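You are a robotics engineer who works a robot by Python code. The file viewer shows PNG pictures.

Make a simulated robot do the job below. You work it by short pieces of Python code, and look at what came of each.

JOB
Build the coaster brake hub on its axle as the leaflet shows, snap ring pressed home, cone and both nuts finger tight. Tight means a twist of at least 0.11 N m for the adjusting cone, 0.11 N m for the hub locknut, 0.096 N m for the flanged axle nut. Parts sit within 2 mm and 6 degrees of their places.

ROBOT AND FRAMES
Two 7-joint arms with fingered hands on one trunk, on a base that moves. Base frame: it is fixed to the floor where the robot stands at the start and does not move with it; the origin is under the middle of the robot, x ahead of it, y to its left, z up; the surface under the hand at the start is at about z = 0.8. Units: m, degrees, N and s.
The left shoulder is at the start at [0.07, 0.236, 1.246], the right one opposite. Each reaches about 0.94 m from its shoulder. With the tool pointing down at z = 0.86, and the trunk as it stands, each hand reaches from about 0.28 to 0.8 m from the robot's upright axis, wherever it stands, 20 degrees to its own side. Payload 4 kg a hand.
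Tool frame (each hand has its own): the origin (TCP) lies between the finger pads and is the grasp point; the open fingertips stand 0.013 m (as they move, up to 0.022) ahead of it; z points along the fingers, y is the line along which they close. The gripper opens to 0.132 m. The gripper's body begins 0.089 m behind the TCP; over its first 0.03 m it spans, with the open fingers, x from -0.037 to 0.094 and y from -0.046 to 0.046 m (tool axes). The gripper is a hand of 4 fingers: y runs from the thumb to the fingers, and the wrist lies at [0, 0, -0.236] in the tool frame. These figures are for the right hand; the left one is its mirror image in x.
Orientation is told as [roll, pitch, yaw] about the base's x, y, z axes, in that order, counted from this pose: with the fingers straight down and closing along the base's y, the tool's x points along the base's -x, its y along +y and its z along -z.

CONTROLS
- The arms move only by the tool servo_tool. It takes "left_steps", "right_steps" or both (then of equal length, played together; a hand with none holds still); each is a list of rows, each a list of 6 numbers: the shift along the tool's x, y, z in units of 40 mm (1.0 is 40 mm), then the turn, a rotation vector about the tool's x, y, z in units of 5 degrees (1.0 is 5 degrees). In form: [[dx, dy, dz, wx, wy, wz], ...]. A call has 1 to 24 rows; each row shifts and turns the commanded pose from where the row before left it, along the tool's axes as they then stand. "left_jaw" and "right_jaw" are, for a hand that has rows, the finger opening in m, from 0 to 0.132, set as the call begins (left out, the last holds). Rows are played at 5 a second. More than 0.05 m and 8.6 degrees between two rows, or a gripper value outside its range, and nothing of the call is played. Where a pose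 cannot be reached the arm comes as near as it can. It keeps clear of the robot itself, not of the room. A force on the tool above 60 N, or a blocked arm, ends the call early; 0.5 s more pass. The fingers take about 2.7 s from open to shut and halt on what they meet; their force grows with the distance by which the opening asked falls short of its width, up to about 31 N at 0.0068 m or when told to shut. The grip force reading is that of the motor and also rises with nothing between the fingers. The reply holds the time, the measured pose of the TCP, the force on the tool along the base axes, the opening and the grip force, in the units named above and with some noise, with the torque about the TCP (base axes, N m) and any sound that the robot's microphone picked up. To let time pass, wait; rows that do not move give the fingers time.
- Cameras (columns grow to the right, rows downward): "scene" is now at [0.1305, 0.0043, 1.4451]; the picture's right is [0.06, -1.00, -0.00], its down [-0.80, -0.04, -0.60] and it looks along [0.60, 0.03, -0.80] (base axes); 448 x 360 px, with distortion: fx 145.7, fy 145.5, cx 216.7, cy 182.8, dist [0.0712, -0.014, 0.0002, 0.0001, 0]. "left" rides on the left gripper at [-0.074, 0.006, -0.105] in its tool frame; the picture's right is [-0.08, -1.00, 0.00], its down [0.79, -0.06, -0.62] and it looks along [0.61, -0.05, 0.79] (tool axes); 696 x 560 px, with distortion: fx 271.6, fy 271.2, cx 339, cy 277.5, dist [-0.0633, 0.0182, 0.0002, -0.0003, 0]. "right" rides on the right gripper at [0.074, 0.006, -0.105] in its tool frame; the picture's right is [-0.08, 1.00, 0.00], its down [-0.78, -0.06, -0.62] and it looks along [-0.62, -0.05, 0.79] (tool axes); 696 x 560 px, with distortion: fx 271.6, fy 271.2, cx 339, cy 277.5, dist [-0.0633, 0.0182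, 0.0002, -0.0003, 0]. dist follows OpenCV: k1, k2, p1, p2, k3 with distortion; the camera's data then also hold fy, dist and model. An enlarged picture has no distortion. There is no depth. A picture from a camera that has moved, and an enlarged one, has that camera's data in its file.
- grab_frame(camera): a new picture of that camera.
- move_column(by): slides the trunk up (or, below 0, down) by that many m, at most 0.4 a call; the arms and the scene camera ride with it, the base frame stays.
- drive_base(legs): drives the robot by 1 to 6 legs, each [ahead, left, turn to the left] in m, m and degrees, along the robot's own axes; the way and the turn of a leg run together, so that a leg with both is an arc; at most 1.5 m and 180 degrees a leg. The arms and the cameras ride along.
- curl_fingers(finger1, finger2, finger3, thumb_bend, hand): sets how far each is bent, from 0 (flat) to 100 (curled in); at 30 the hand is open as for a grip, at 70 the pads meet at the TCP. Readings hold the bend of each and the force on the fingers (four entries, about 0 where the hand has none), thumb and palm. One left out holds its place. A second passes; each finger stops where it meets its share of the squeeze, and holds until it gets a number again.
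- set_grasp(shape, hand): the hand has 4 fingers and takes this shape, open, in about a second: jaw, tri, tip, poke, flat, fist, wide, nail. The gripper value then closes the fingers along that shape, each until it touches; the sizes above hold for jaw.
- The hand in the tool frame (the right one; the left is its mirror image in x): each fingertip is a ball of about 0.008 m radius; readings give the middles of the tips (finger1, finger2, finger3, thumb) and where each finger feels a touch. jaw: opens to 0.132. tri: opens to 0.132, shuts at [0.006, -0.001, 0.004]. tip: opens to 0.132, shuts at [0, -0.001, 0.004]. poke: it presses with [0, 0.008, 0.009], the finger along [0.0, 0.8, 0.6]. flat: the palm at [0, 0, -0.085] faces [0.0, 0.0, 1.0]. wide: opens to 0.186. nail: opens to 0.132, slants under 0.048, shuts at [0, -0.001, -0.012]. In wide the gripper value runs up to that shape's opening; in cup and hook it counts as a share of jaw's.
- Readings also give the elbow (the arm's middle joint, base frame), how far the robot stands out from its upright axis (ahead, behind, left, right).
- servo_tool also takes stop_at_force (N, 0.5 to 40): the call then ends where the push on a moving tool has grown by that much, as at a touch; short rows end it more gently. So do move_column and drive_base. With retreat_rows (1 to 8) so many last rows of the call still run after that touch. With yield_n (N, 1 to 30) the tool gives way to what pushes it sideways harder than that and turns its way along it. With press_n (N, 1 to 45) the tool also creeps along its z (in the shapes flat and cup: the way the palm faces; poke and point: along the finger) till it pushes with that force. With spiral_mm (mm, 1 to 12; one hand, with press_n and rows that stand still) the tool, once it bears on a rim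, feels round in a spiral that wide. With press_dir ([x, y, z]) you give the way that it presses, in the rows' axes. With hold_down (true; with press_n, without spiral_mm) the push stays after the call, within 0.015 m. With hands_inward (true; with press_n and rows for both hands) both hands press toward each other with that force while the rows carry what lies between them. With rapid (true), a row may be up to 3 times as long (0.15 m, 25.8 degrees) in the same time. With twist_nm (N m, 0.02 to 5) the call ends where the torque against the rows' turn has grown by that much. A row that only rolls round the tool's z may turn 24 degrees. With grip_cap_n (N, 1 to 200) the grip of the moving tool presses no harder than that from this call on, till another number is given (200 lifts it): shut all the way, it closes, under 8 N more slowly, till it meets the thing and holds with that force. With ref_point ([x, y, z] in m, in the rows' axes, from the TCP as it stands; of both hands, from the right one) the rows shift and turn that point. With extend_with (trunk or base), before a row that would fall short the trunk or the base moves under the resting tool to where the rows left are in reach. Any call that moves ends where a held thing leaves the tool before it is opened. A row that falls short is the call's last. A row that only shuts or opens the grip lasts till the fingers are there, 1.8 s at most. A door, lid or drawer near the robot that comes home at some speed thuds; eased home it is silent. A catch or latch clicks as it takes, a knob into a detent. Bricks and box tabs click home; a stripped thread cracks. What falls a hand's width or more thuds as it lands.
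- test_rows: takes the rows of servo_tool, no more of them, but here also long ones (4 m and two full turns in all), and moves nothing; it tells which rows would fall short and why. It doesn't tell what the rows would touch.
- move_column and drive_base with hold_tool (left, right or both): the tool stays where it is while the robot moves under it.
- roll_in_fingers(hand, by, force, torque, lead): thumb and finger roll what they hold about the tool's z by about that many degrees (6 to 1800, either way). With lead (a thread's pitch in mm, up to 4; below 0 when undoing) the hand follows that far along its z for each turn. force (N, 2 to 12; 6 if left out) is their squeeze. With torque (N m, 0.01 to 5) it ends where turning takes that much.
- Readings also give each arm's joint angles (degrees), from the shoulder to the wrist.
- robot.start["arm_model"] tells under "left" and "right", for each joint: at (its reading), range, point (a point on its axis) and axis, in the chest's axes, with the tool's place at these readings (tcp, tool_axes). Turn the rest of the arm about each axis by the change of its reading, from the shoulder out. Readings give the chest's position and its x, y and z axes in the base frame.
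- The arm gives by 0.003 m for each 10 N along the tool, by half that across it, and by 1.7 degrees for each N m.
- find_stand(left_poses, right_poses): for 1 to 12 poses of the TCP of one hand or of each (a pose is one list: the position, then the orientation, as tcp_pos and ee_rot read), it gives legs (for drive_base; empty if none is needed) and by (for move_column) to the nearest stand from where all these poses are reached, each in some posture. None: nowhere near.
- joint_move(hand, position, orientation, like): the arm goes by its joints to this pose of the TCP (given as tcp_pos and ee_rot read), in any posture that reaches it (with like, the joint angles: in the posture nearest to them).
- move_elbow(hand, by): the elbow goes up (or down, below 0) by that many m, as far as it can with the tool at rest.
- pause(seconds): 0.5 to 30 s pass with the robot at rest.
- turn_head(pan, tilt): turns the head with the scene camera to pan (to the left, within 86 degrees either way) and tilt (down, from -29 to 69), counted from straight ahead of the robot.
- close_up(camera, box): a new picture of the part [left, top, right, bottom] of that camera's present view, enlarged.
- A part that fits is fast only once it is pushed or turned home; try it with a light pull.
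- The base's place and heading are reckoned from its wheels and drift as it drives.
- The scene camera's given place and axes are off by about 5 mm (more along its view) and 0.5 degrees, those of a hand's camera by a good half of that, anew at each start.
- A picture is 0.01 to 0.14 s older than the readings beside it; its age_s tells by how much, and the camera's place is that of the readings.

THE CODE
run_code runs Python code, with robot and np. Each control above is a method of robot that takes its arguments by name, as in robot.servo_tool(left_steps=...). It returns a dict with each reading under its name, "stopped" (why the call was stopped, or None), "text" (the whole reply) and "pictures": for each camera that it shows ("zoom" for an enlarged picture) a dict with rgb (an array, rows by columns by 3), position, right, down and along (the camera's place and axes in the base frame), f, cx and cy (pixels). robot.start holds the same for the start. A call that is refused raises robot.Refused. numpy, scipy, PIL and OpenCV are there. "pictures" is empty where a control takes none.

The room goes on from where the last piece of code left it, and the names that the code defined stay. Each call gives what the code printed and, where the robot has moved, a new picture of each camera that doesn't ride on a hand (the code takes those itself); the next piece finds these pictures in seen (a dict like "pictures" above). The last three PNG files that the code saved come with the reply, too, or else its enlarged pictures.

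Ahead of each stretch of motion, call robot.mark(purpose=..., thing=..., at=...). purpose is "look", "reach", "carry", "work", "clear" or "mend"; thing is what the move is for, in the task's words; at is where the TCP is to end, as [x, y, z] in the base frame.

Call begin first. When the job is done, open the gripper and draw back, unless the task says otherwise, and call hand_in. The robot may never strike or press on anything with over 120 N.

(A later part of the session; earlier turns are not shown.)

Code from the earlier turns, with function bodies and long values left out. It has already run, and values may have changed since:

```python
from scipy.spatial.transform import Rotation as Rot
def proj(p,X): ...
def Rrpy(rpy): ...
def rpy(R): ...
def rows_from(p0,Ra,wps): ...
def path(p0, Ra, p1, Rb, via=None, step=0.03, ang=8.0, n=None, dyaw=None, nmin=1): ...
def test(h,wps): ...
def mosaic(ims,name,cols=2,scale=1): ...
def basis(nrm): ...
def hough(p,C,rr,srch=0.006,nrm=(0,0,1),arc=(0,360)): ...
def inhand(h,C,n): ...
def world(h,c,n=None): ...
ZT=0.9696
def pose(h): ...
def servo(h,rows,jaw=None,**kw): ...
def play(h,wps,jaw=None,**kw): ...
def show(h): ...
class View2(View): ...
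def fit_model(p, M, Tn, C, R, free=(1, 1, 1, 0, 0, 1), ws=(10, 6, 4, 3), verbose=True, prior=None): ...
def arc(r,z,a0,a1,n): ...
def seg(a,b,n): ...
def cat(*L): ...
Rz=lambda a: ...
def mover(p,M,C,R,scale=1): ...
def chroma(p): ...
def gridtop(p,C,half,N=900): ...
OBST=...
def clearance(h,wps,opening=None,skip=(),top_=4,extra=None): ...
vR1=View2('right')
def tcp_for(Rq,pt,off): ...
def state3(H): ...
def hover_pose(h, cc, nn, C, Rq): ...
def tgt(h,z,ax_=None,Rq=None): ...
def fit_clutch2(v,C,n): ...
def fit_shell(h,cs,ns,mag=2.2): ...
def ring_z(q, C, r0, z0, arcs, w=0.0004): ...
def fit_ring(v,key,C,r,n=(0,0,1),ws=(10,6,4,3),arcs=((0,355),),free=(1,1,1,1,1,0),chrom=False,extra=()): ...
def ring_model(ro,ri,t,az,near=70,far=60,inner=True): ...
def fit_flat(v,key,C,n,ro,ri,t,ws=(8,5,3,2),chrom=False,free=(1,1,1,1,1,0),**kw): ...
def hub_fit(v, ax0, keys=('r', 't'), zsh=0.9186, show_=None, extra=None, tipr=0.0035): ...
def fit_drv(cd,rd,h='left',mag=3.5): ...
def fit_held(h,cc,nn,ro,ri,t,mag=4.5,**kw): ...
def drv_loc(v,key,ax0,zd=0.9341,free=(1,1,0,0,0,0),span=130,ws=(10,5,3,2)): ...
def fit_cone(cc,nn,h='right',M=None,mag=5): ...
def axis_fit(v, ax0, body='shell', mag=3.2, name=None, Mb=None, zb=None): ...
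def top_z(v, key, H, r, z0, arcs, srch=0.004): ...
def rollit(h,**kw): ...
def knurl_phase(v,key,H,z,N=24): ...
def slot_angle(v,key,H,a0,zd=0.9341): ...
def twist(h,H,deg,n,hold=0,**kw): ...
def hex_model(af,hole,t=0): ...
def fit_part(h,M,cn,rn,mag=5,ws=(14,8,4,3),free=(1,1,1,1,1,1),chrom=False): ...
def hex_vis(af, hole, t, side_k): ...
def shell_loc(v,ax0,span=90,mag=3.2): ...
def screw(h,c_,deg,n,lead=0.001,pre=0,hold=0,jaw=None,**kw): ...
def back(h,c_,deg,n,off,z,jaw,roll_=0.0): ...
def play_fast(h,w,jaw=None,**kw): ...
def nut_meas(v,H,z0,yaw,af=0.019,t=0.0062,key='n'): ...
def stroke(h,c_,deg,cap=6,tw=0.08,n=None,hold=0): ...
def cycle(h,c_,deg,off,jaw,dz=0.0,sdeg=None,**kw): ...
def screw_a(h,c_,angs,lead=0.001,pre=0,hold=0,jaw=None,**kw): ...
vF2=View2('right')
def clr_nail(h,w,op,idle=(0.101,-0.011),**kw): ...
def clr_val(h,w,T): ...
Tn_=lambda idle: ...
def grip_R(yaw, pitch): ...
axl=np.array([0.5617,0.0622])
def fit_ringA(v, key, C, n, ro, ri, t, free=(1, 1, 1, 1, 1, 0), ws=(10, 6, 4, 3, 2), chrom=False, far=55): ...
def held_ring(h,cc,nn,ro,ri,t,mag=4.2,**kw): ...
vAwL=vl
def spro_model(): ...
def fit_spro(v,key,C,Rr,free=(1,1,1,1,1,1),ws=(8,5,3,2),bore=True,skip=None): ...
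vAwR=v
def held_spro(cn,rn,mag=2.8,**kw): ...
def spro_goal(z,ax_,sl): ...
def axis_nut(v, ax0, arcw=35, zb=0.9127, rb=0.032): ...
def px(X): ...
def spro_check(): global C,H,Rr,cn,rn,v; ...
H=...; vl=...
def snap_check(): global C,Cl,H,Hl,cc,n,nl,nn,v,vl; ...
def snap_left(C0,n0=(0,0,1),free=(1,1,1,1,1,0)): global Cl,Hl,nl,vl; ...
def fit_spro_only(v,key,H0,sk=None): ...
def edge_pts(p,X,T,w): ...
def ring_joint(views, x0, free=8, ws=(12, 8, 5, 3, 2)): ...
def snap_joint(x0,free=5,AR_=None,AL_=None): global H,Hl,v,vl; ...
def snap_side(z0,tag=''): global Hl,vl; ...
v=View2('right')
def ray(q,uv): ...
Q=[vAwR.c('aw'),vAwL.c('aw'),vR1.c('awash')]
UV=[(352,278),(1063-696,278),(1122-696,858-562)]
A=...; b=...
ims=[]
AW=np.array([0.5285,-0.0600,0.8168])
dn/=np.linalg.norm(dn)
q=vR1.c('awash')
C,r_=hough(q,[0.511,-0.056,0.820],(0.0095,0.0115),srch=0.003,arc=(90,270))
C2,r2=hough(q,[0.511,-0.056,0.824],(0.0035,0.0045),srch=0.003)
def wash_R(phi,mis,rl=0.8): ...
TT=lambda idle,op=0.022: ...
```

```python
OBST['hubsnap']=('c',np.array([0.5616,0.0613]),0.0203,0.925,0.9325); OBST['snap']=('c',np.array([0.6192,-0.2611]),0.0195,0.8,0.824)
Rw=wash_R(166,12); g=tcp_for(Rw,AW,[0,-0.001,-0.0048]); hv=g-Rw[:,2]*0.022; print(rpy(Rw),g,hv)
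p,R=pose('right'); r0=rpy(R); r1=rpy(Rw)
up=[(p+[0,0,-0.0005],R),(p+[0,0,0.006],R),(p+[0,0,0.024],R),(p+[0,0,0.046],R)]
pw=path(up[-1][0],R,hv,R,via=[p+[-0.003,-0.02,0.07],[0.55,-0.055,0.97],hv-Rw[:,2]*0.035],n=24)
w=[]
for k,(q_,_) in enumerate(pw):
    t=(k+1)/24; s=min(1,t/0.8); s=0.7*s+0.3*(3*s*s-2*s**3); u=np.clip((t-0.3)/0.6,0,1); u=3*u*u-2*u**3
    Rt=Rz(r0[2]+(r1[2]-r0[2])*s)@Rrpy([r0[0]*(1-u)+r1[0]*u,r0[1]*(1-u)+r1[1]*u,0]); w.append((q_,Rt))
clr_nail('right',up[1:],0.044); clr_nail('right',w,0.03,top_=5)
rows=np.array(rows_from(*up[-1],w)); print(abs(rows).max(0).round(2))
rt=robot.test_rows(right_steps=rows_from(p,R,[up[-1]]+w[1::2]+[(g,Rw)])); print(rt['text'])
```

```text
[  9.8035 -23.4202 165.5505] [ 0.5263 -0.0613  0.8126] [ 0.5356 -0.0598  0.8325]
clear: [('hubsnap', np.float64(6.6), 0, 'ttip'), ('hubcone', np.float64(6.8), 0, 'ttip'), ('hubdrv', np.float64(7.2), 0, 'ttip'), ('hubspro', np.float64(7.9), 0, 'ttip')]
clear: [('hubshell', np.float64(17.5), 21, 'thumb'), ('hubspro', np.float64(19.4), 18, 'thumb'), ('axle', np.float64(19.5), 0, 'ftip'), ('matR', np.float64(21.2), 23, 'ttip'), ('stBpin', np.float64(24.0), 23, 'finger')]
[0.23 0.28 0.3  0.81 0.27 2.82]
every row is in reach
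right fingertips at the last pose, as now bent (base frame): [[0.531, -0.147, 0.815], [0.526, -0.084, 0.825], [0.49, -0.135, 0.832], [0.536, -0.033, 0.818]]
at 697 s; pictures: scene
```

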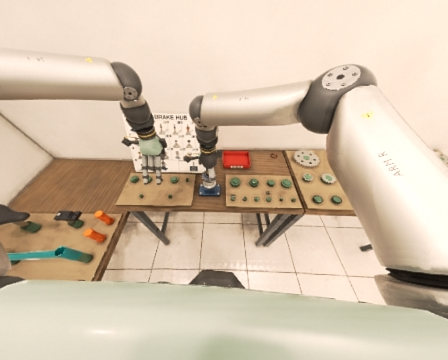

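```python
robot.mark(purpose='clear',thing='snap ring',at=list(up[-1][0]))
r=play('right',up,0.044); print(r['stopped'],[l for l in r['text'].split('\n') if 'heard' in l])
robot.mark(purpose='reach',thing='axle washer',at=list(g))
r=play_fast('right',w,0.023); show('right')
AWr=(0.01255,0.0051,0.002)
v=View2('right'); v.at('w',AW,6); C,n,im=fit_ringA(v,'w',AW,dn,*AWr,ws=(24,14,8,4,3,2))
print(C,'tilt',np.degrees(np.arccos(n[2])).round(1),'az',np.degrees(np.arctan2(n[1],n[0])).round(1),'low',C[2]-0.01255*np.hypot(n[0],n[1])-0.002*n[2]); print('in hand',inhand('right',C,n))
im2=snap_side(0.9325); mosaic([im,v.full,im2],'a.png')
```

```text
None []
refused: row 1 steps farther than a row can; nothing moved
t 704.7 stop None | pos [0.5353, -0.06, 0.8325] rot [9.7, -23.4, 165.6] F [1.3, 0.5, -0.1] M [0.0, 0.02, -0.01] open 0.0234 grip 0.1
   tips [[0.023, 0.0987, -0.0098], [0.0002, 0.0193, -0.0112], [-0.0235, 0.1026, -0.0126], [-0.0002, -0.0212, -0.0118]] ff [0.1, 0.1, 0.0, 0.1, 0.0, 0.0] q [95.9, -8.9, -142.8, 53.3, -63.9, 55.6, -107.2]
   >> right joints allow a turn about the tool's z of: [290.0, -70.0]
   est [ 0.5353 -0.06    0.8325] [  9.7 -23.4 165.6] inn [-0.3 -0.2 -0. ] [ 0.09 -0.04  0.01]
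C [ 0.53   -0.0603  0.8195] rpy [25.  34.5 15.2] med px 0.51 69 / 98
[ 0.53   -0.0603  0.8195] tilt 41.7 az -24.2 low 0.8096719833187908
in hand (array([ 0.0003, -0.0001,  0.0142]), array([ 0.305 ,  0.2707, -0.9131]))
 near side: top 0.9323 x 1.29 tilt about y -2.1
at 705 s; pictures: scene, a.png
```

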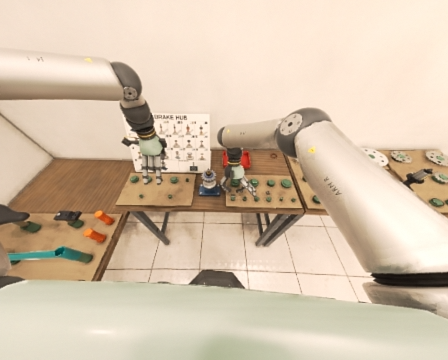

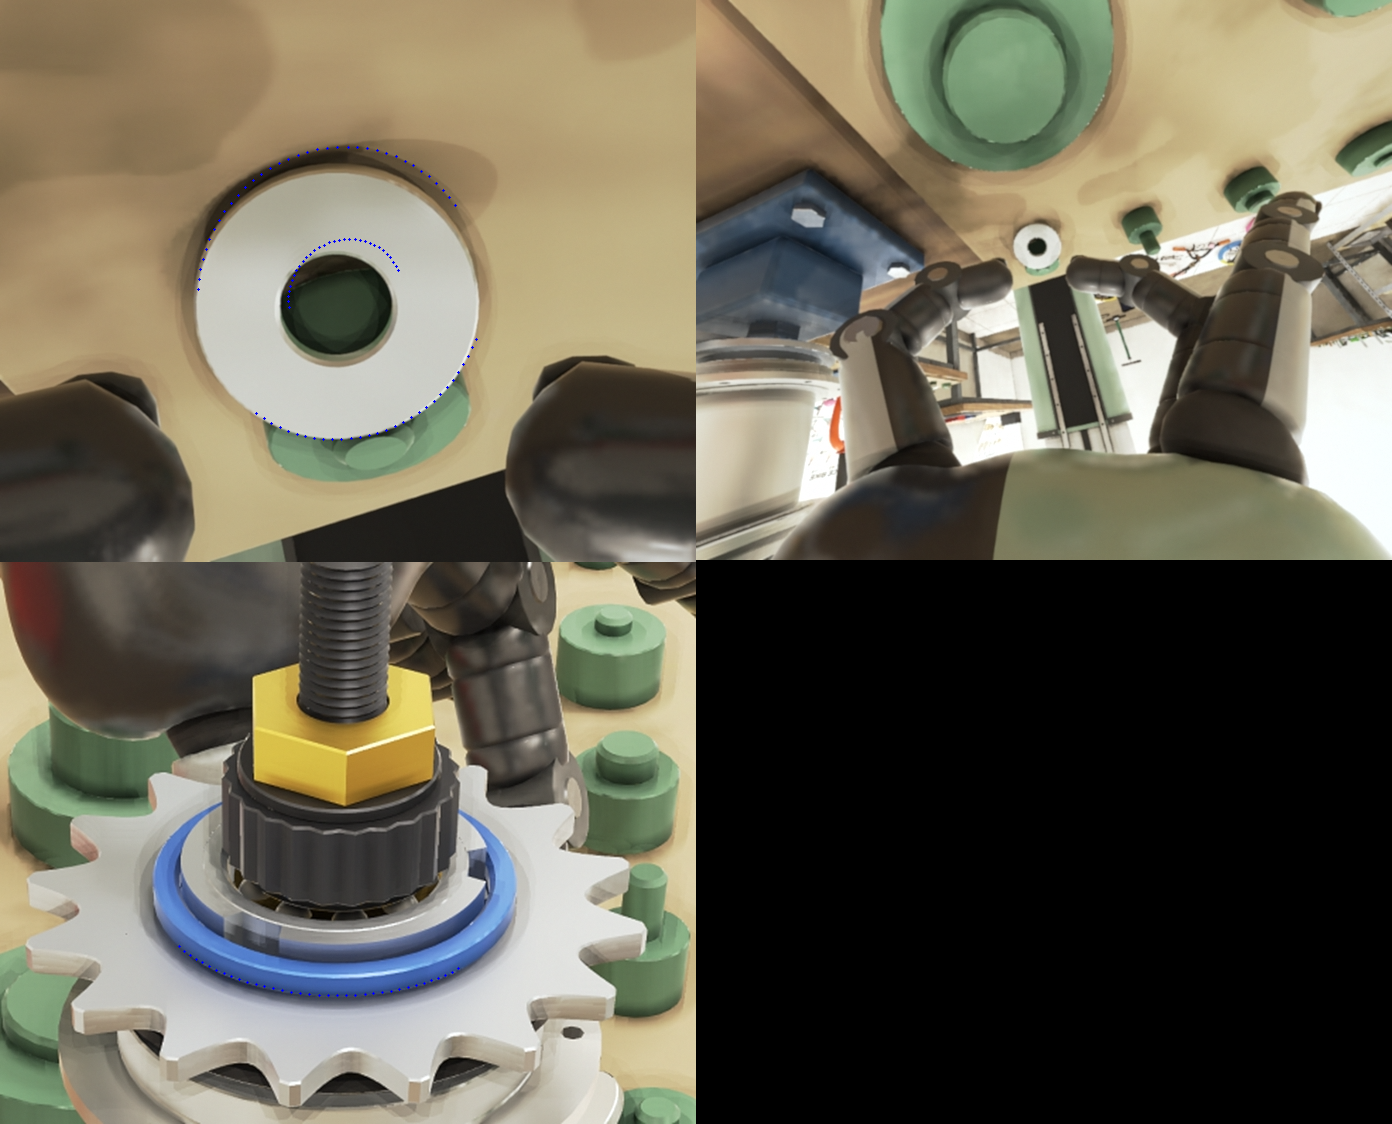

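```python
AWr=(0.0125,0.0051,0.002)
def fit_wash(v,key,C0,n0,free=(1,1,1,0,0,0),ws=(8,5,3,2)):
    q=v.c(key); a,b,n=basis(n0); Rm=np.stack([a,np.cross(n,a),n],1); d=Rm.T@(q['position']-C0); az=np.degrees(np.arctan2(d[1],d[0]))
    M=cat(arc(AWr[0]-0.0001,-0.0001,az+100,az+260,40),arc(AWr[0]-0.0003,0,az-75,az+75,40),arc(AWr[1],-0.0001,az-60,az+60,16))
    C,Rr=fit_model(q,*M,C0,Rm,free=free,ws=ws); return C,Rr[:,2],mover(q,M[0],C,Rr)
q=v.c('w'); o,d=ray(q,(338,305)); C0=o+d*((AW-o)@d)
C,n,im=fit_wash(v,'w',C0,dn); print('in hand',inhand('right',C,n))
C2,n2,im2=fit_wash(v,'w',C,dn,free=(1,1,1,1,1,0)); print('in hand',inhand('right',C2,n2),np.degrees(np.arccos(n2[2])))
vW1=v; cW1=inhand('right',C,n)[0]; pW1=pose('right')
mosaic([im,im2],'a.png')
```

```text
C [ 0.5274 -0.0589  0.8185] rpy [-0.3 36.5  0. ] med px 0.46 96 / 96
in hand (array([-0.002 , -0.0012,  0.0161]), array([ 0.2081,  0.0119, -0.978 ]))
C [ 0.5277 -0.0589  0.8188] rpy [-1.8 35.8 -0.9] med px 0.08 96 / 96
in hand (array([-0.0018, -0.0012,  0.0157]), array([ 0.1931, -0.0019, -0.9812])) 35.85856856260523
at 705 s; pictures: a.png
```

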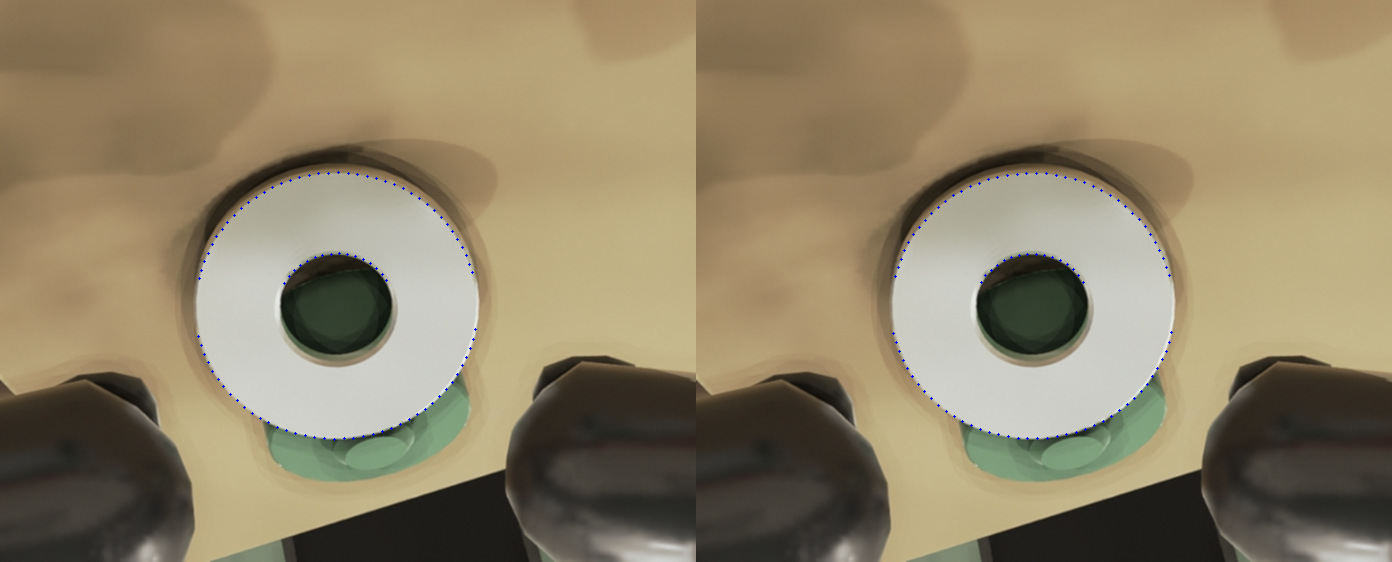

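```python
d_=np.array([-0.0019,-0.0002,0.0203]); fs=np.array([0.25,0.28,0.22,0.13,0.08,0.04])
rows=[np.r_[d_[:2]*f2/0.04,d_[2]*f/0.04,0,0,0] for f,f2 in zip(fs,(0.5,0.35,0.15,0,0,0))]+[np.zeros(6)]
r=servo('right',rows,stop_at_force=2.5); show('right')
v=View2('right'); C0=pose('right')[0]+pose('right')[1]@(cW1-d_); v.at('w',C0,6)
C,n,im=fit_wash(v,'w',C0,dn,ws=(14,8,5,3,2)); cW2=inhand('right',C,n)[0]; print('in hand',cW2*1000,'moved by vision',(cW1-cW2)*1000)
mosaic([im,v.full],'a.png')
```

```text
t 706.4 stop None | pos [0.5259, -0.0613, 0.8153] rot [9.7, -23.4, 165.5] F [-0.4, 0.5, -0.5] M [0.0, 0.01, 0.02] open 0.0234 grip 0.1
   tips [[0.023, 0.0987, -0.0098], [0.0002, 0.0193, -0.0112], [-0.0235, 0.1026, -0.0126], [-0.0002, -0.0212, -0.0118]] ff [0.0, 0.0, 0.0, 0.0, 0.0, 0.0] q [92.6, -7.3, -138.2, 52.6, -67.9, 50.0, -109.6]
   >> right joints allow a turn about the tool's z of: [290.0, -70.0]
   est [ 0.5256 -0.0605  0.815 ] [  9.73 -23.4  165.49] inn [ 0.4 -1.2  0.5] [ 0.04 -0.01 -0.01]
C [ 0.5274 -0.0593  0.8181] rpy [-0.3 36.5  0. ] med px 0.45 95 / 96
in hand [ 0.0659 -1.1896 -3.529 ] moved by vision [-2.0375  0.0041 19.6143]
at 706 s; pictures: scene, a.png
```

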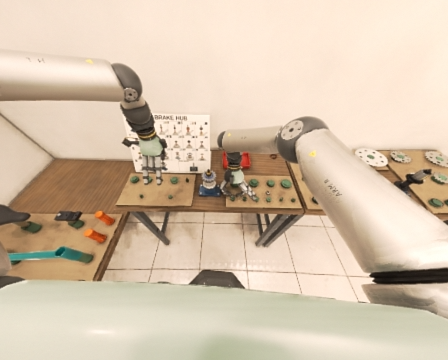

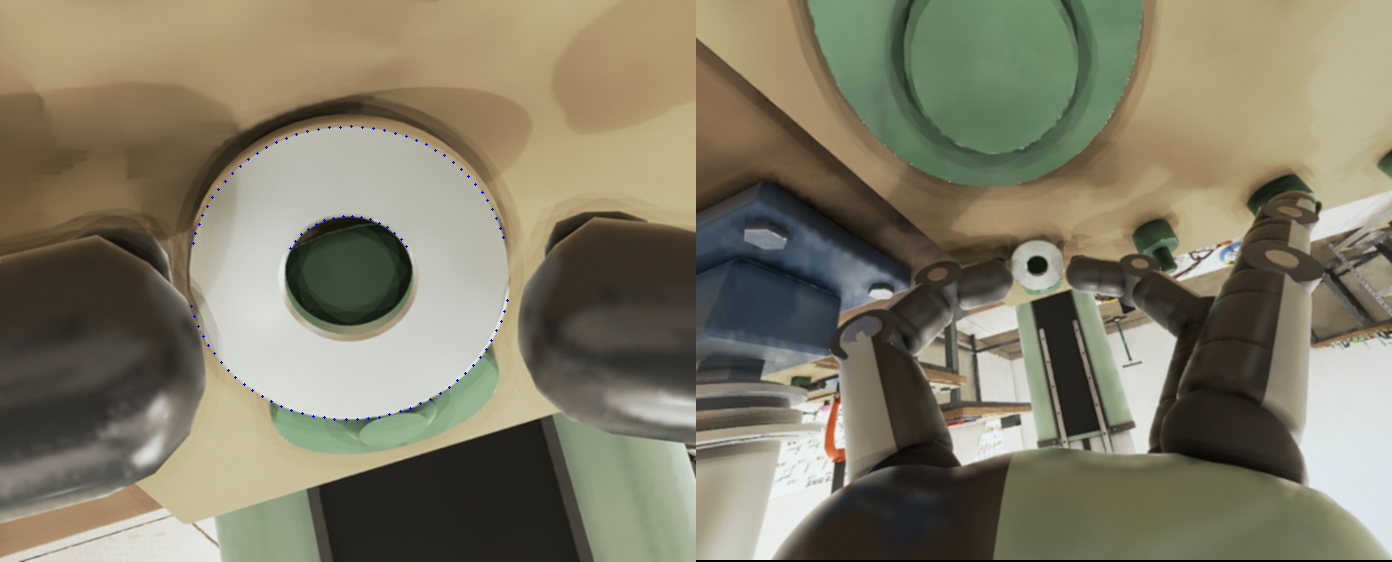

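```python
r=servo('right',[[0,-0.0004/0.04,0.0014/0.04,0,0,0],np.zeros(6)])
r=servo('right',[np.zeros(6)]*3,0.012,grip_cap_n=5); show('right')
def held_wash(cc,nn,free=(1,1,1,1,1,0),ws=(14,8,5,3,2)):
    v=View2('right'); C,n=world('right',cc,nn); v.at('w',C,6); q=v.c('w'); a,b,n=basis(n); Rm=np.stack([a,np.cross(n,a),n],1); d=Rm.T@(q['position']-C); az=np.degrees(np.arctan2(d[1],d[0]))
    M=cat(arc(AWr[0]-0.0001,-0.0001,az+130,az+230,30),arc(AWr[0]-0.0003,0,az-65,az+65,36),arc(AWr[1],-0.0001,az-70,az+70,20))
    C,Rr=fit_model(q,*M,C,Rm,free=free,ws=ws); cc,nn=inhand('right',C,Rr[:,2]); print('in hand',cc*1000,nn); return v,cc,nn,mover(q,M[0],C,Rr)
cc,nn=inhand('right',C,n); v,cc,nn,im=held_wash(cc,nn); mosaic([im,v.full],'a.png')
```

```text
t 708.8 stop None | pos [0.5246, -0.0609, 0.8136] rot [9.7, -23.4, 165.5] F [1.1, 0.7, 1.2] M [-0.01, -0.01, -0.01] open 0.019 grip 4.8
   tips [[0.0227, 0.0915, -0.0039], [0.0002, 0.0175, -0.0116], [-0.0236, 0.0924, -0.0045], [0.0001, -0.0194, -0.012]] ff [0.1, 4.4, 0.1, 0.0, 4.3, 0.1] q [92.4, -7.3, -138.0, 52.8, -67.8, 49.7, -109.5]
   >> right_touch: [-, [-0.0011, 0.0115, -0.0043], -, [0.0006, -0.0135, -0.0038]]
   >> right joints allow a turn about the tool's z of: [290.0, -70.0]
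   est [ 0.5249 -0.0606  0.8136] [  9.71 -23.4  165.51] inn [-0.3 -0.4 -0.1] [ 0.01 -0.01 -0.02]
C [ 0.5302 -0.0599  0.8199] rpy [-3.2 34.7 -1.7] med px 0.47 81 / 86
in hand [ 2.0489 -0.6729 -7.9101] [ 0.1711 -0.0139 -0.9852]
at 709 s; pictures: scene, a.png
```

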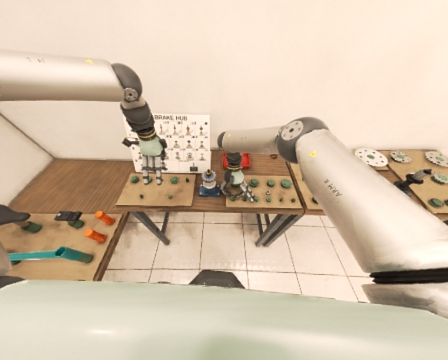

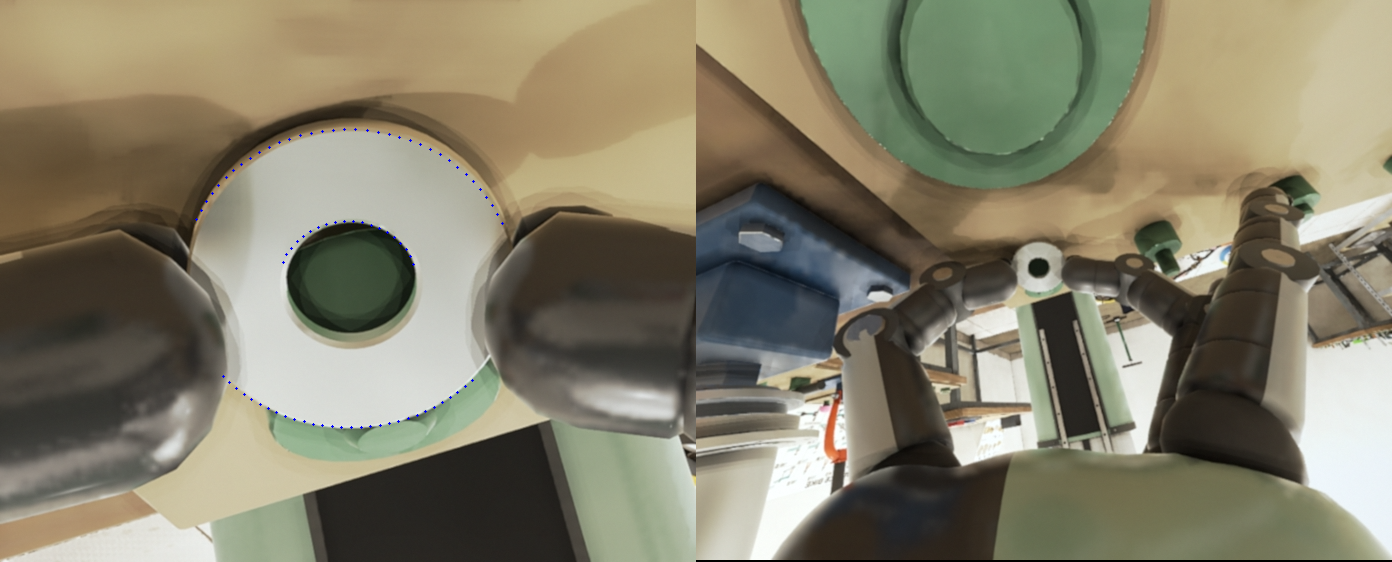

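```python
robot.mark(purpose='carry',thing='axle washer',at=[0.5616,0.0625,0.951])
p,R=pose('right'); u=np.array([0.25,-0.05,0.97]); r=play('right',[(p+u*s,R) for s in (0.0015,0.004,0.008,0.014,0.021)]); show('right')
v,cc,nn,im=held_wash(np.array([0.0,-0.001,-0.005]),np.array([0.08,0,-1.])/np.hypot(.08,1),ws=(20,12,8,5,3,2)); mosaic([im,v.full],'a.png')
```

```text
t 710.2 stop None | pos [0.5298, -0.0615, 0.8335] rot [9.7, -23.4, 165.6] F [0.8, -0.3, 0.1] M [0.0, -0.02, 0.0] open 0.019 grip 5.3
   tips [[0.0231, 0.0833, 0.0018], [0.0002, 0.0175, -0.0116], [-0.0225, 0.0827, 0.0024], [0.0001, -0.0194, -0.012]] ff [0.0, 3.8, 0.0, 0.1, 3.7, 0.0] q [94.8, -7.1, -138.0, 53.7, -68.9, 51.3, -110.1]
   >> right_touch: [-, [-0.001, 0.0119, -0.0036], -, [0.0007, -0.0132, -0.0041]]
   >> right joints allow a turn about the tool's z of: [290.0, -70.0]
   est [ 0.5301 -0.0616  0.8339] [  9.72 -23.39 165.52] inn [-0.3  0.1 -0.5] [0.03 0.   0.11]
C [ 0.5346 -0.0611  0.84  ] rpy [ 2.  32.8  2.5] med px 0.47 82 / 86
in hand [ 1.5371 -0.3439 -7.2403] [ 0.1507  0.0431 -0.9876]
at 710 s; pictures: scene, a.png
```

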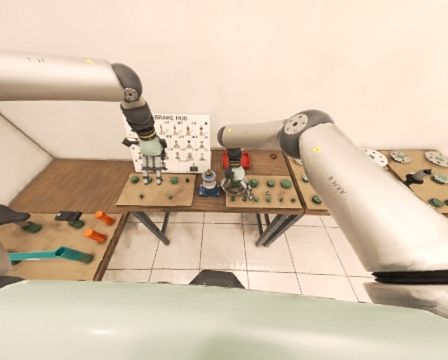

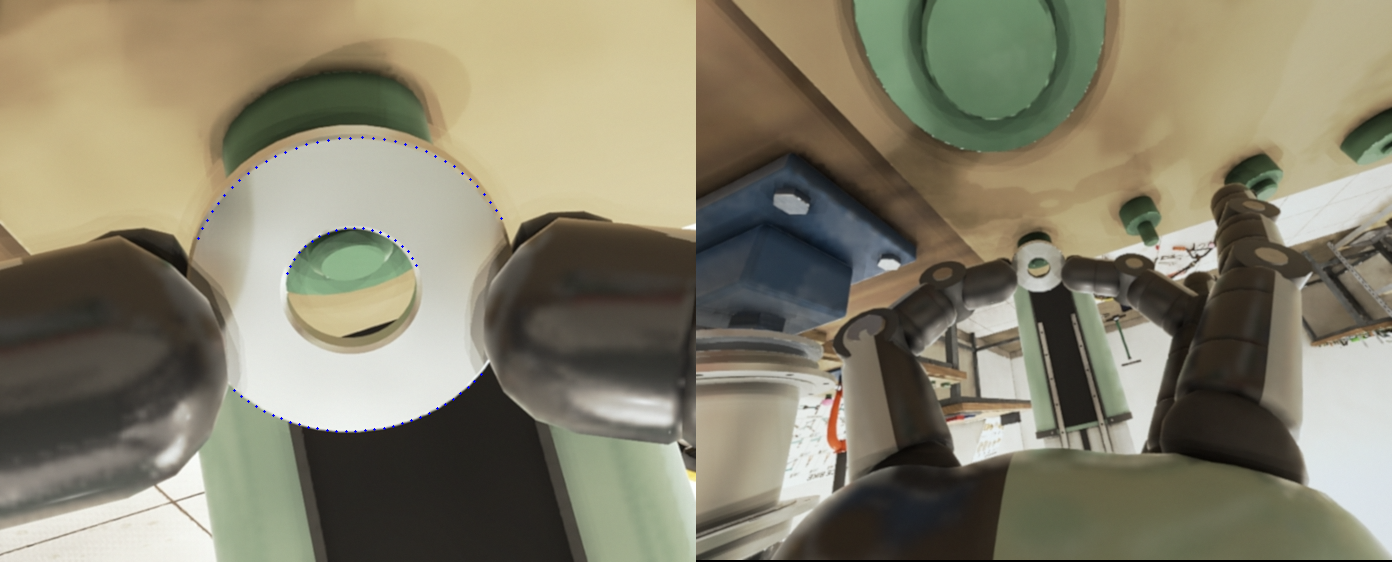

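```python
cc=np.array([0.0,-0.0008,-0.005]); nn=np.array([0.17,0.01,-1.]); nn/=np.linalg.norm(nn)
goal,Rq=hover_pose('right',cc,nn,np.r_[axl,0.978],Rrpy([0,0,90])); print(goal,rpy(Rq))
p,R=pose('right'); w=path(p,R,goal,Rq,via=[p+[0.003,-0.003,0.06],[0.545,-0.035,0.985],goal+[0,-0.004,0.018]],n=20)
clearance('right',w,None); test('right',w); print(np.array([q_ for q_,_ in w])[-6:])
```

```text
[0.5609 0.0614 0.9731] [ 0.5729  9.6476 90.0484]
clear: [('axle', np.float64(11.0), 19, 'ttip'), ('hubshell', np.float64(23.4), 0, 'thumb'), ('sretpin', np.float64(23.8), 0, 'idletip'), ('hubnut', np.float64(24.2), 19, 'ttip')]
every row is in reach
right fingertips at the last pose, as now bent (base frame): [[0.478, 0.039, 0.975], [0.544, 0.063, 0.984], [0.477, 0.084, 0.968], [0.58, 0.064, 0.986]]
[[0.5539 0.0166 0.9884]
 [0.556  0.0293 0.9887]
 [0.558  0.041  0.9884]
 [0.5597 0.0516 0.9866]
 [0.5607 0.0589 0.9809]
 [0.5609 0.0614 0.9731]]
at 710 s; pictures: scene
```

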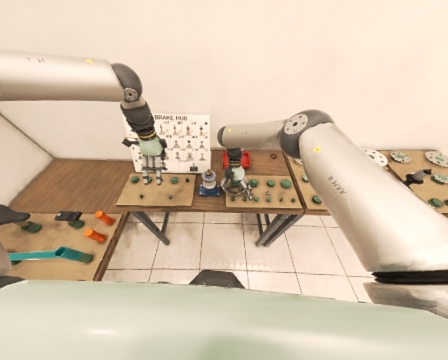

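```python
r=play('right',w+[w[-1]]); show('right')
def two_views(z,magL=10):
    global v,H,vl,Hl
    v=View2('right'); v.at('r',np.r_[axl,z],6); v.at('sp',np.r_[axl,0.929],3.0)
    vl=View2('left'); vl.at('h',np.r_[axl,z-0.006],magL); vl.at('sp',np.r_[axl,0.935],7)
two_views(0.978); mosaic([v.z['r'],v.z['sp'],vl.z['h']['rgb'][::-1,::-1],vl.z['sp']['rgb'][::-1,::-1]],'a.png')
```

```text
t 714.6 stop None | pos [0.5589, 0.0605, 0.9734] rot [0.4, 9.3, 90.0] F [1.1, 0.6, -0.5] M [0.01, 0.01, 0.02] open 0.0189 grip 4.5
   tips [[0.0231, 0.0833, 0.0018], [0.0002, 0.0175, -0.0116], [-0.0225, 0.0827, 0.0024], [0.0001, -0.0194, -0.012]] ff [0.1, 3.7, 0.0, 0.0, 3.6, 0.1] q [112.9, -16.3, -123.8, 63.6, -73.4, 35.5, -14.1]
   >> right_touch: [-, [-0.0008, 0.0114, -0.0042], -, [0.0013, -0.0133, -0.0042]]
   >> right joints allow a turn about the tool's z of: [190.0, -70.0]
   est [0.5595 0.0608 0.9733] [ 0.43  9.37 90.01] inn [-2.  -0.9  0.3] [ 0.35 -0.17 -0.02]
at 715 s; pictures: scene, a.png
```

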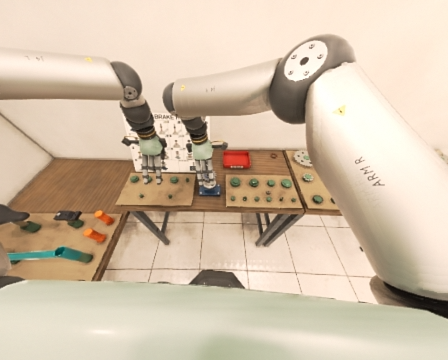

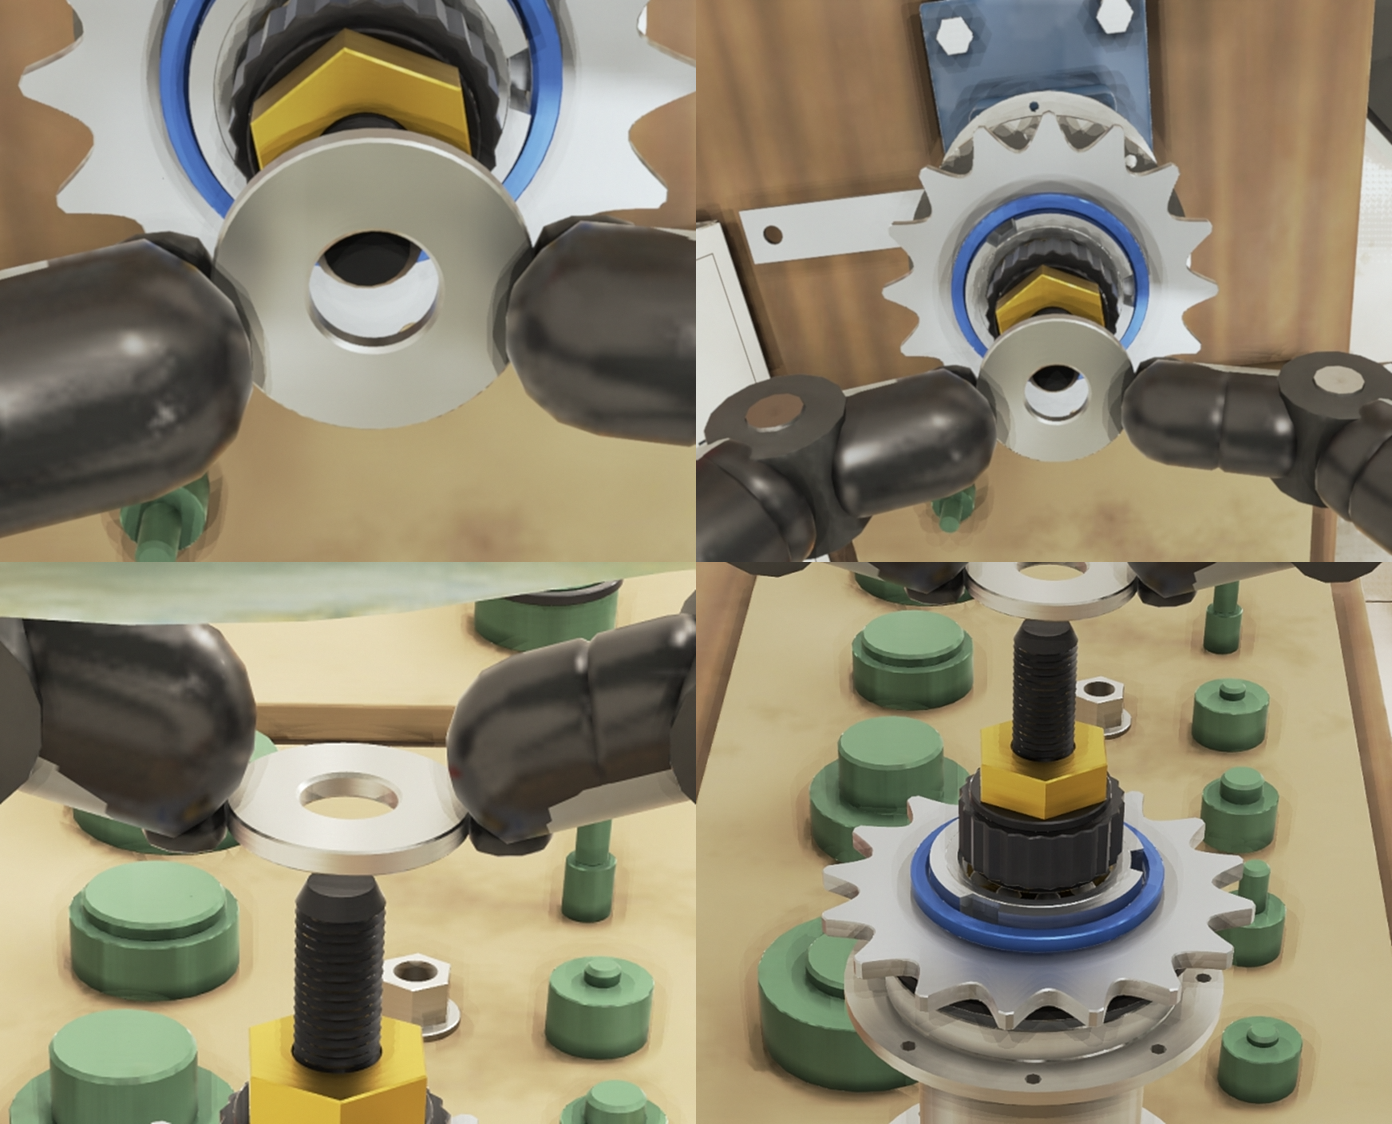

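```python
def left_H():
    vl.at('t',np.r_[axl,ZT],10); qt=vl.c('t'); o=qt['position']
    M=cat(arc(0.0035,0,20,160,20)); M2=cat(seg((0.00475,0,-0.004),(0.00475,0,-0.012),10),seg((-0.00475,0,-0.004),(-0.00475,0,-0.012),10))
    Ct,_=fit_model(qt,*cat(M,M2),Hl+[0,0,ZT],np.eye(3),free=(1,0,1,0,0,0),ws=(5,3,2),verbose=False); return Ct-[0,0,ZT],mover(qt,cat(M,M2)[0],Ct,np.eye(3))
Hl2,iml=left_H(); print(Hl,Hl2)
def right_H(tiparc=None):
    q=v.c('sp'); o=q['position']; az=np.degrees(np.arctan2(*(o[:2]-axl)[::-1]))
    M=cat(arc(0.0201,-0.00245,az-60,az+60,30),arc(0.0201,-0.0003,az+80,az+110,8),arc(0.0201,-0.0003,az-110,az-80,8))
    Cs,_=fit_model(chroma(q),*M,np.r_[axl,0.9324],np.eye(3),free=(1,1,0,0,0,0),ws=(12,6,3,2),verbose=False)
    qt=v.c('r'); Mt=cat(arc(0.0035,0,az+110,az+250,24)) if tiparc is None else tiparc
    Ct,_=fit_model(qt,*Mt,np.r_[Cs[:2],ZT],np.eye(3),free=(1,1,0,0,0,0),ws=(16,8,4,2),verbose=False)
    k1=(Ct[:2]-o[:2])/(o[2]-ZT); k2=(Cs[:2]+M[0][:,:2].mean(0)-o[:2])/(o[2]-0.931)
    A=np.array([[1,0,k1[0]],[0,1,k1[1]],[.5,0,.5*k2[0]],[0,.5,.5*k2[1]],[0,0,0.1]]); s=np.linalg.lstsq(A,np.r_[Ct[:2]-axl,.5*(Cs[:2]-axl),0],rcond=None)[0]
    print('tip',Ct[:2],'ring',Cs[:2],'-> axis',axl+s[:2],'dz',round(s[2]*1000,2)); return np.r_[axl+s[:2],s[2]],[mover(qt,Mt[0],Ct,np.eye(3)),mover(q,M[0],Cs,np.eye(3))]
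H,ims=right_H(); mosaic(ims+[iml[::-1,::-1]],'a.png')
```

```text
[ 0.5615  0.0622 -0.0004] [ 0.5616  0.0622 -0.0004]
tip [0.5605 0.0625] ring [0.561  0.0622] -> axis [0.5606 0.0622] dz 0.68
at 715 s; pictures: a.png
```

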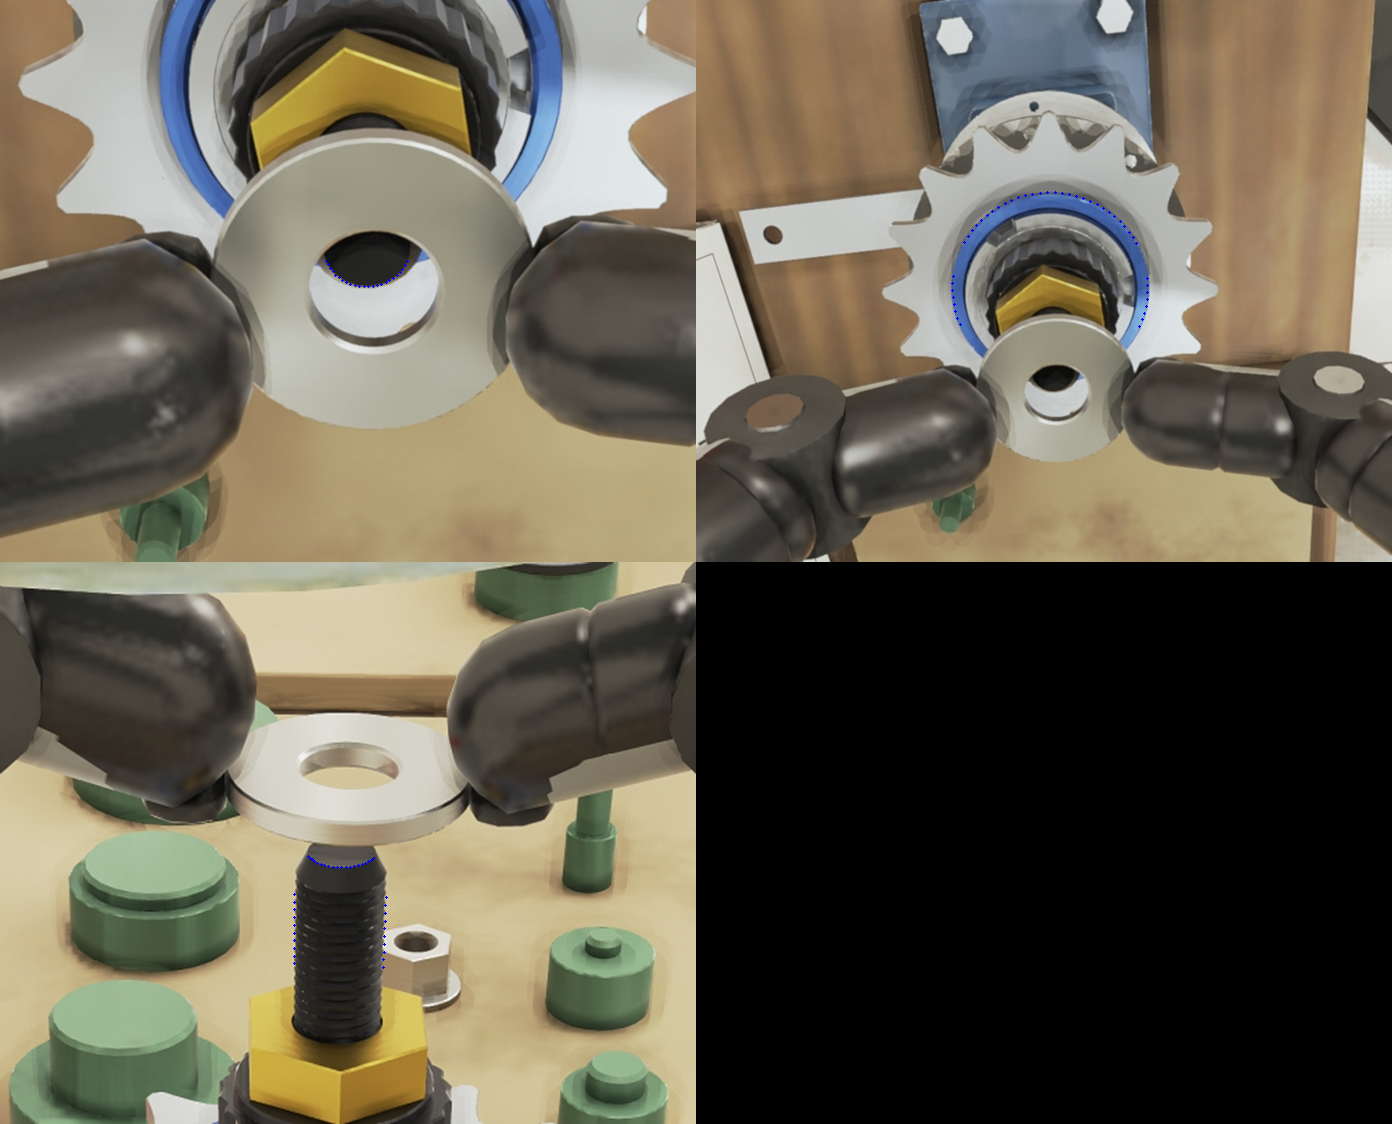

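```python
Hl=Hl2
WR=[('ob',270-60,270+60),('ot',90-50,90+50),('it',270-70,270+70),('ib',90-50,90+50)]
WL=[('ob',25,155),('ot',230,310),('it',30,150)]
xw,ims=ring_joint([(v.c('r'),H,WR),(vl.c('h'),Hl,WL)],[-0.6,0,978.3,0,0,12.5,5.1,2.0],ws=(16,10,5,3,2))
mosaic([ims[0],ims[1][::-1,::-1]],'a.png')
```

```text
joint: xy [-0.62 -0.12] top 977.8 tilt [-0.4 -0.8] ro ri t [12.47  5.06  2.01] med 0.05
at 715 s; pictures: a.png
```

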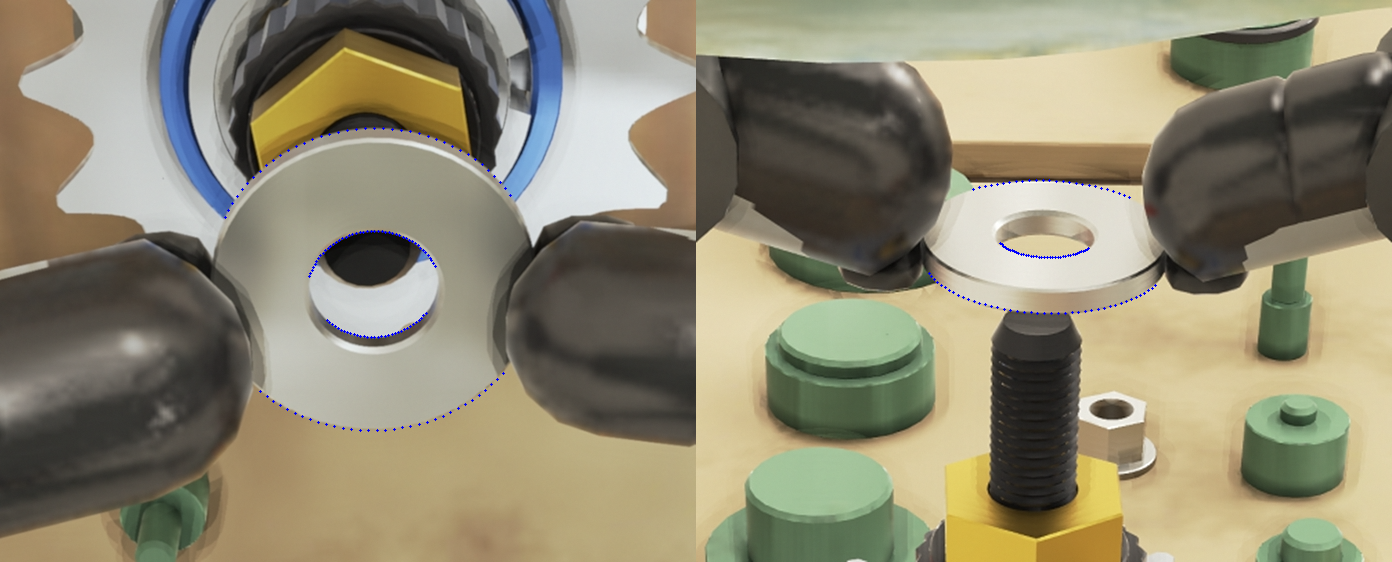

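```python
p,R=pose('right'); w=[(p+[0.00062,0.00012,-dz],R) for dz in (0.0015,0.004,0.0065,0.0085,0.011,0.0145,0.018,0.021,0.023)]
r=play('right',w,stop_at_force=2.5); show('right')
two_views(0.955); mosaic([v.z['r'],vl.z['h']['rgb'][::-1,::-1]],'a.png')
```

```text
t 717.1 stop None | pos [0.5614, 0.0622, 0.9505] rot [0.4, 9.2, 90.1] F [-0.5, 1.1, 0.3] M [0.03, 0.01, -0.01] open 0.0188 grip 5.1
   tips [[0.0231, 0.0833, 0.0018], [0.0002, 0.0175, -0.0116], [-0.0225, 0.0827, 0.0024], [0.0001, -0.0194, -0.012]] ff [0.0, 4.6, 0.1, 0.1, 3.0, 0.1] q [110.4, -16.6, -124.6, 63.0, -72.1, 33.7, -13.7]
   >> right_touch: [-, [-0.0018, 0.0121, -0.0046], -, [0.0011, -0.0127, -0.0039]]
   >> right joints allow a turn about the tool's z of: [190.0, -70.0]
   est [0.5604 0.0618 0.9504] [ 0.39  9.31 90.03] inn [1.5 0.6 0.2] [0.18 0.01 0.12]
at 717 s; pictures: scene, a.png
```

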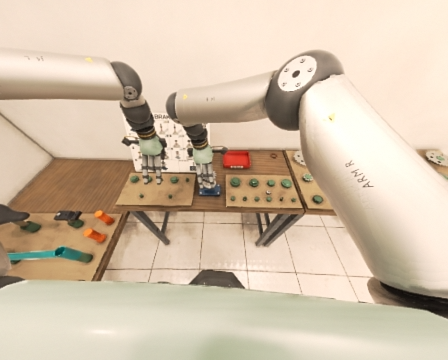

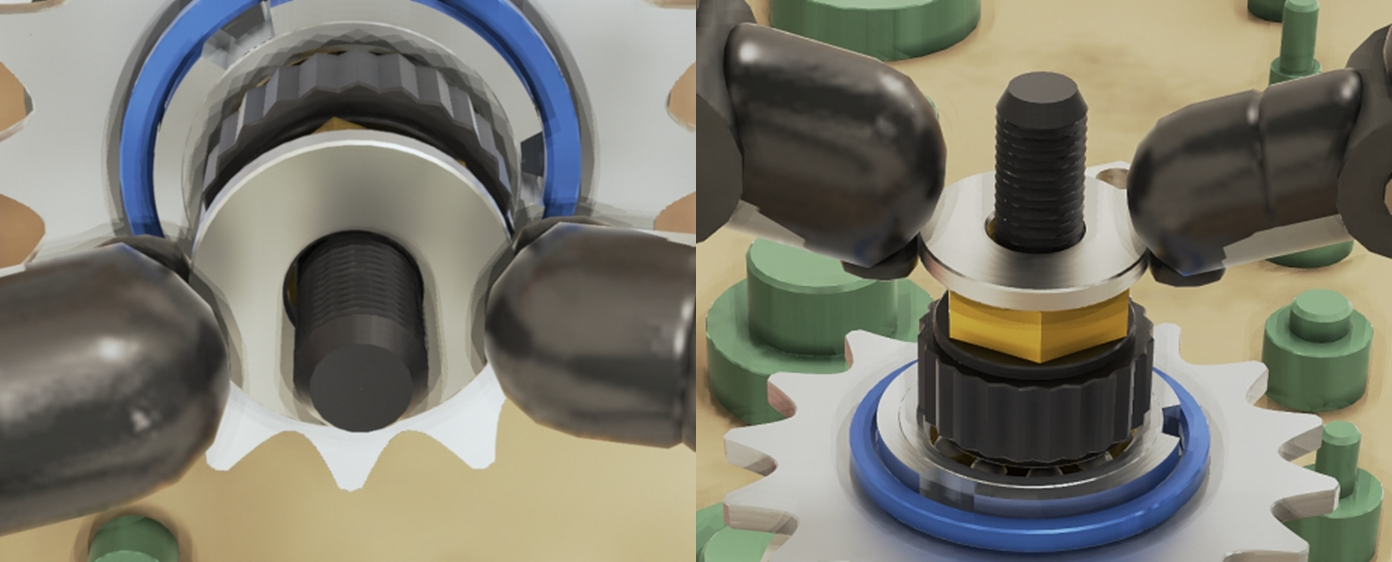

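```python
FN=np.array([0.5593,-0.2385,0.8187]); OBST.pop('fnut',None)
OBST['hubwash']=('c',np.array([0.5616,0.0613]),0.0126,0.95,0.954)
q=vF2.c(); vq=vR1.c('nuts')
for nm,P0,r0_ in (('stC',[0.518,-0.237],0.0105),):
    for key in vR1.z:
        qq=vR1.c(key); u=proj(qq,np.r_[P0,0.82])
        if 80<u[0]<616 and 80<u[1]<480: print(key,u); kk=key
qq=vR1.c(kk); mosaic([gridtop(qq,np.array([0.535,-0.237,0.820]),0.04,N=680),qq['rgb']],'a.png')
for yaw in (-92,-32,28,88,148,208):
    Rq=Rrpy([0.5,0,yaw]); g=tcp_for(Rq,FN,[0,-0.001,-0.0053])
    print(yaw,clr_val('right',[(g,Rq)],TT((0.101,-0.011),0.016))[:3],'| curled',clr_val('right',[(g,Rq)],TT((0.085,0.0),0.009))[:3])
```

```text
kwash [564.708  183.8657]
-92 [(-8.3, 'thumb', 'stC'), (6.1, 'finger', 'snap'), (8.0, 'ftip', 'matR')] | curled [(-7.2, 'idle', 'snap'), (-6.8, 'thumb', 'stC'), (-1.9, 'idletip', 'matR')]
-32 [(-10.5, 'idle', 'shellpin'), (-3.2, 'idletip', 'shell'), (7.1, 'thumb', 'stD')] | curled [(-10.5, 'idle', 'shellpin'), (-8.0, 'idletip', 'shell'), (-1.9, 'idletip', 'matR')]
28 [(7.8, 'idle', 'sretpin'), (8.0, 'ftip', 'matR'), (9.1, 'idle', 'sret')] | curled [(-2.8, 'idle', 'sret'), (-2.4, 'idle', 'sretpin'), (-1.9, 'idletip', 'matR')]
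88 [(-7.6, 'finger', 'stC'), (4.7, 'thumb', 'snap'), (8.0, 'ftip', 'matR')] | curled [(-6.0, 'finger', 'stC'), (-1.9, 'idletip', 'matR'), (6.1, 'idletip', 'table')]
148 [(2.0, 'idletip', 'stE'), (6.9, 'idle', 'stD'), (8.0, 'ftip', 'matR')] | curled [(-1.9, 'idletip', 'matR'), (2.2, 'idle', 'stD'), (6.1, 'idletip', 'table')]
208 [(-6.7, 'idletip', 'dust'), (8.0, 'ftip', 'matR'), (12.9, 'thumb', 'stC')] | curled [(-1.9, 'idletip', 'matR'), (2.9, 'idletip', 'dust'), (6.0, 'idle', 'snap')]
at 717 s; pictures: a.png
```

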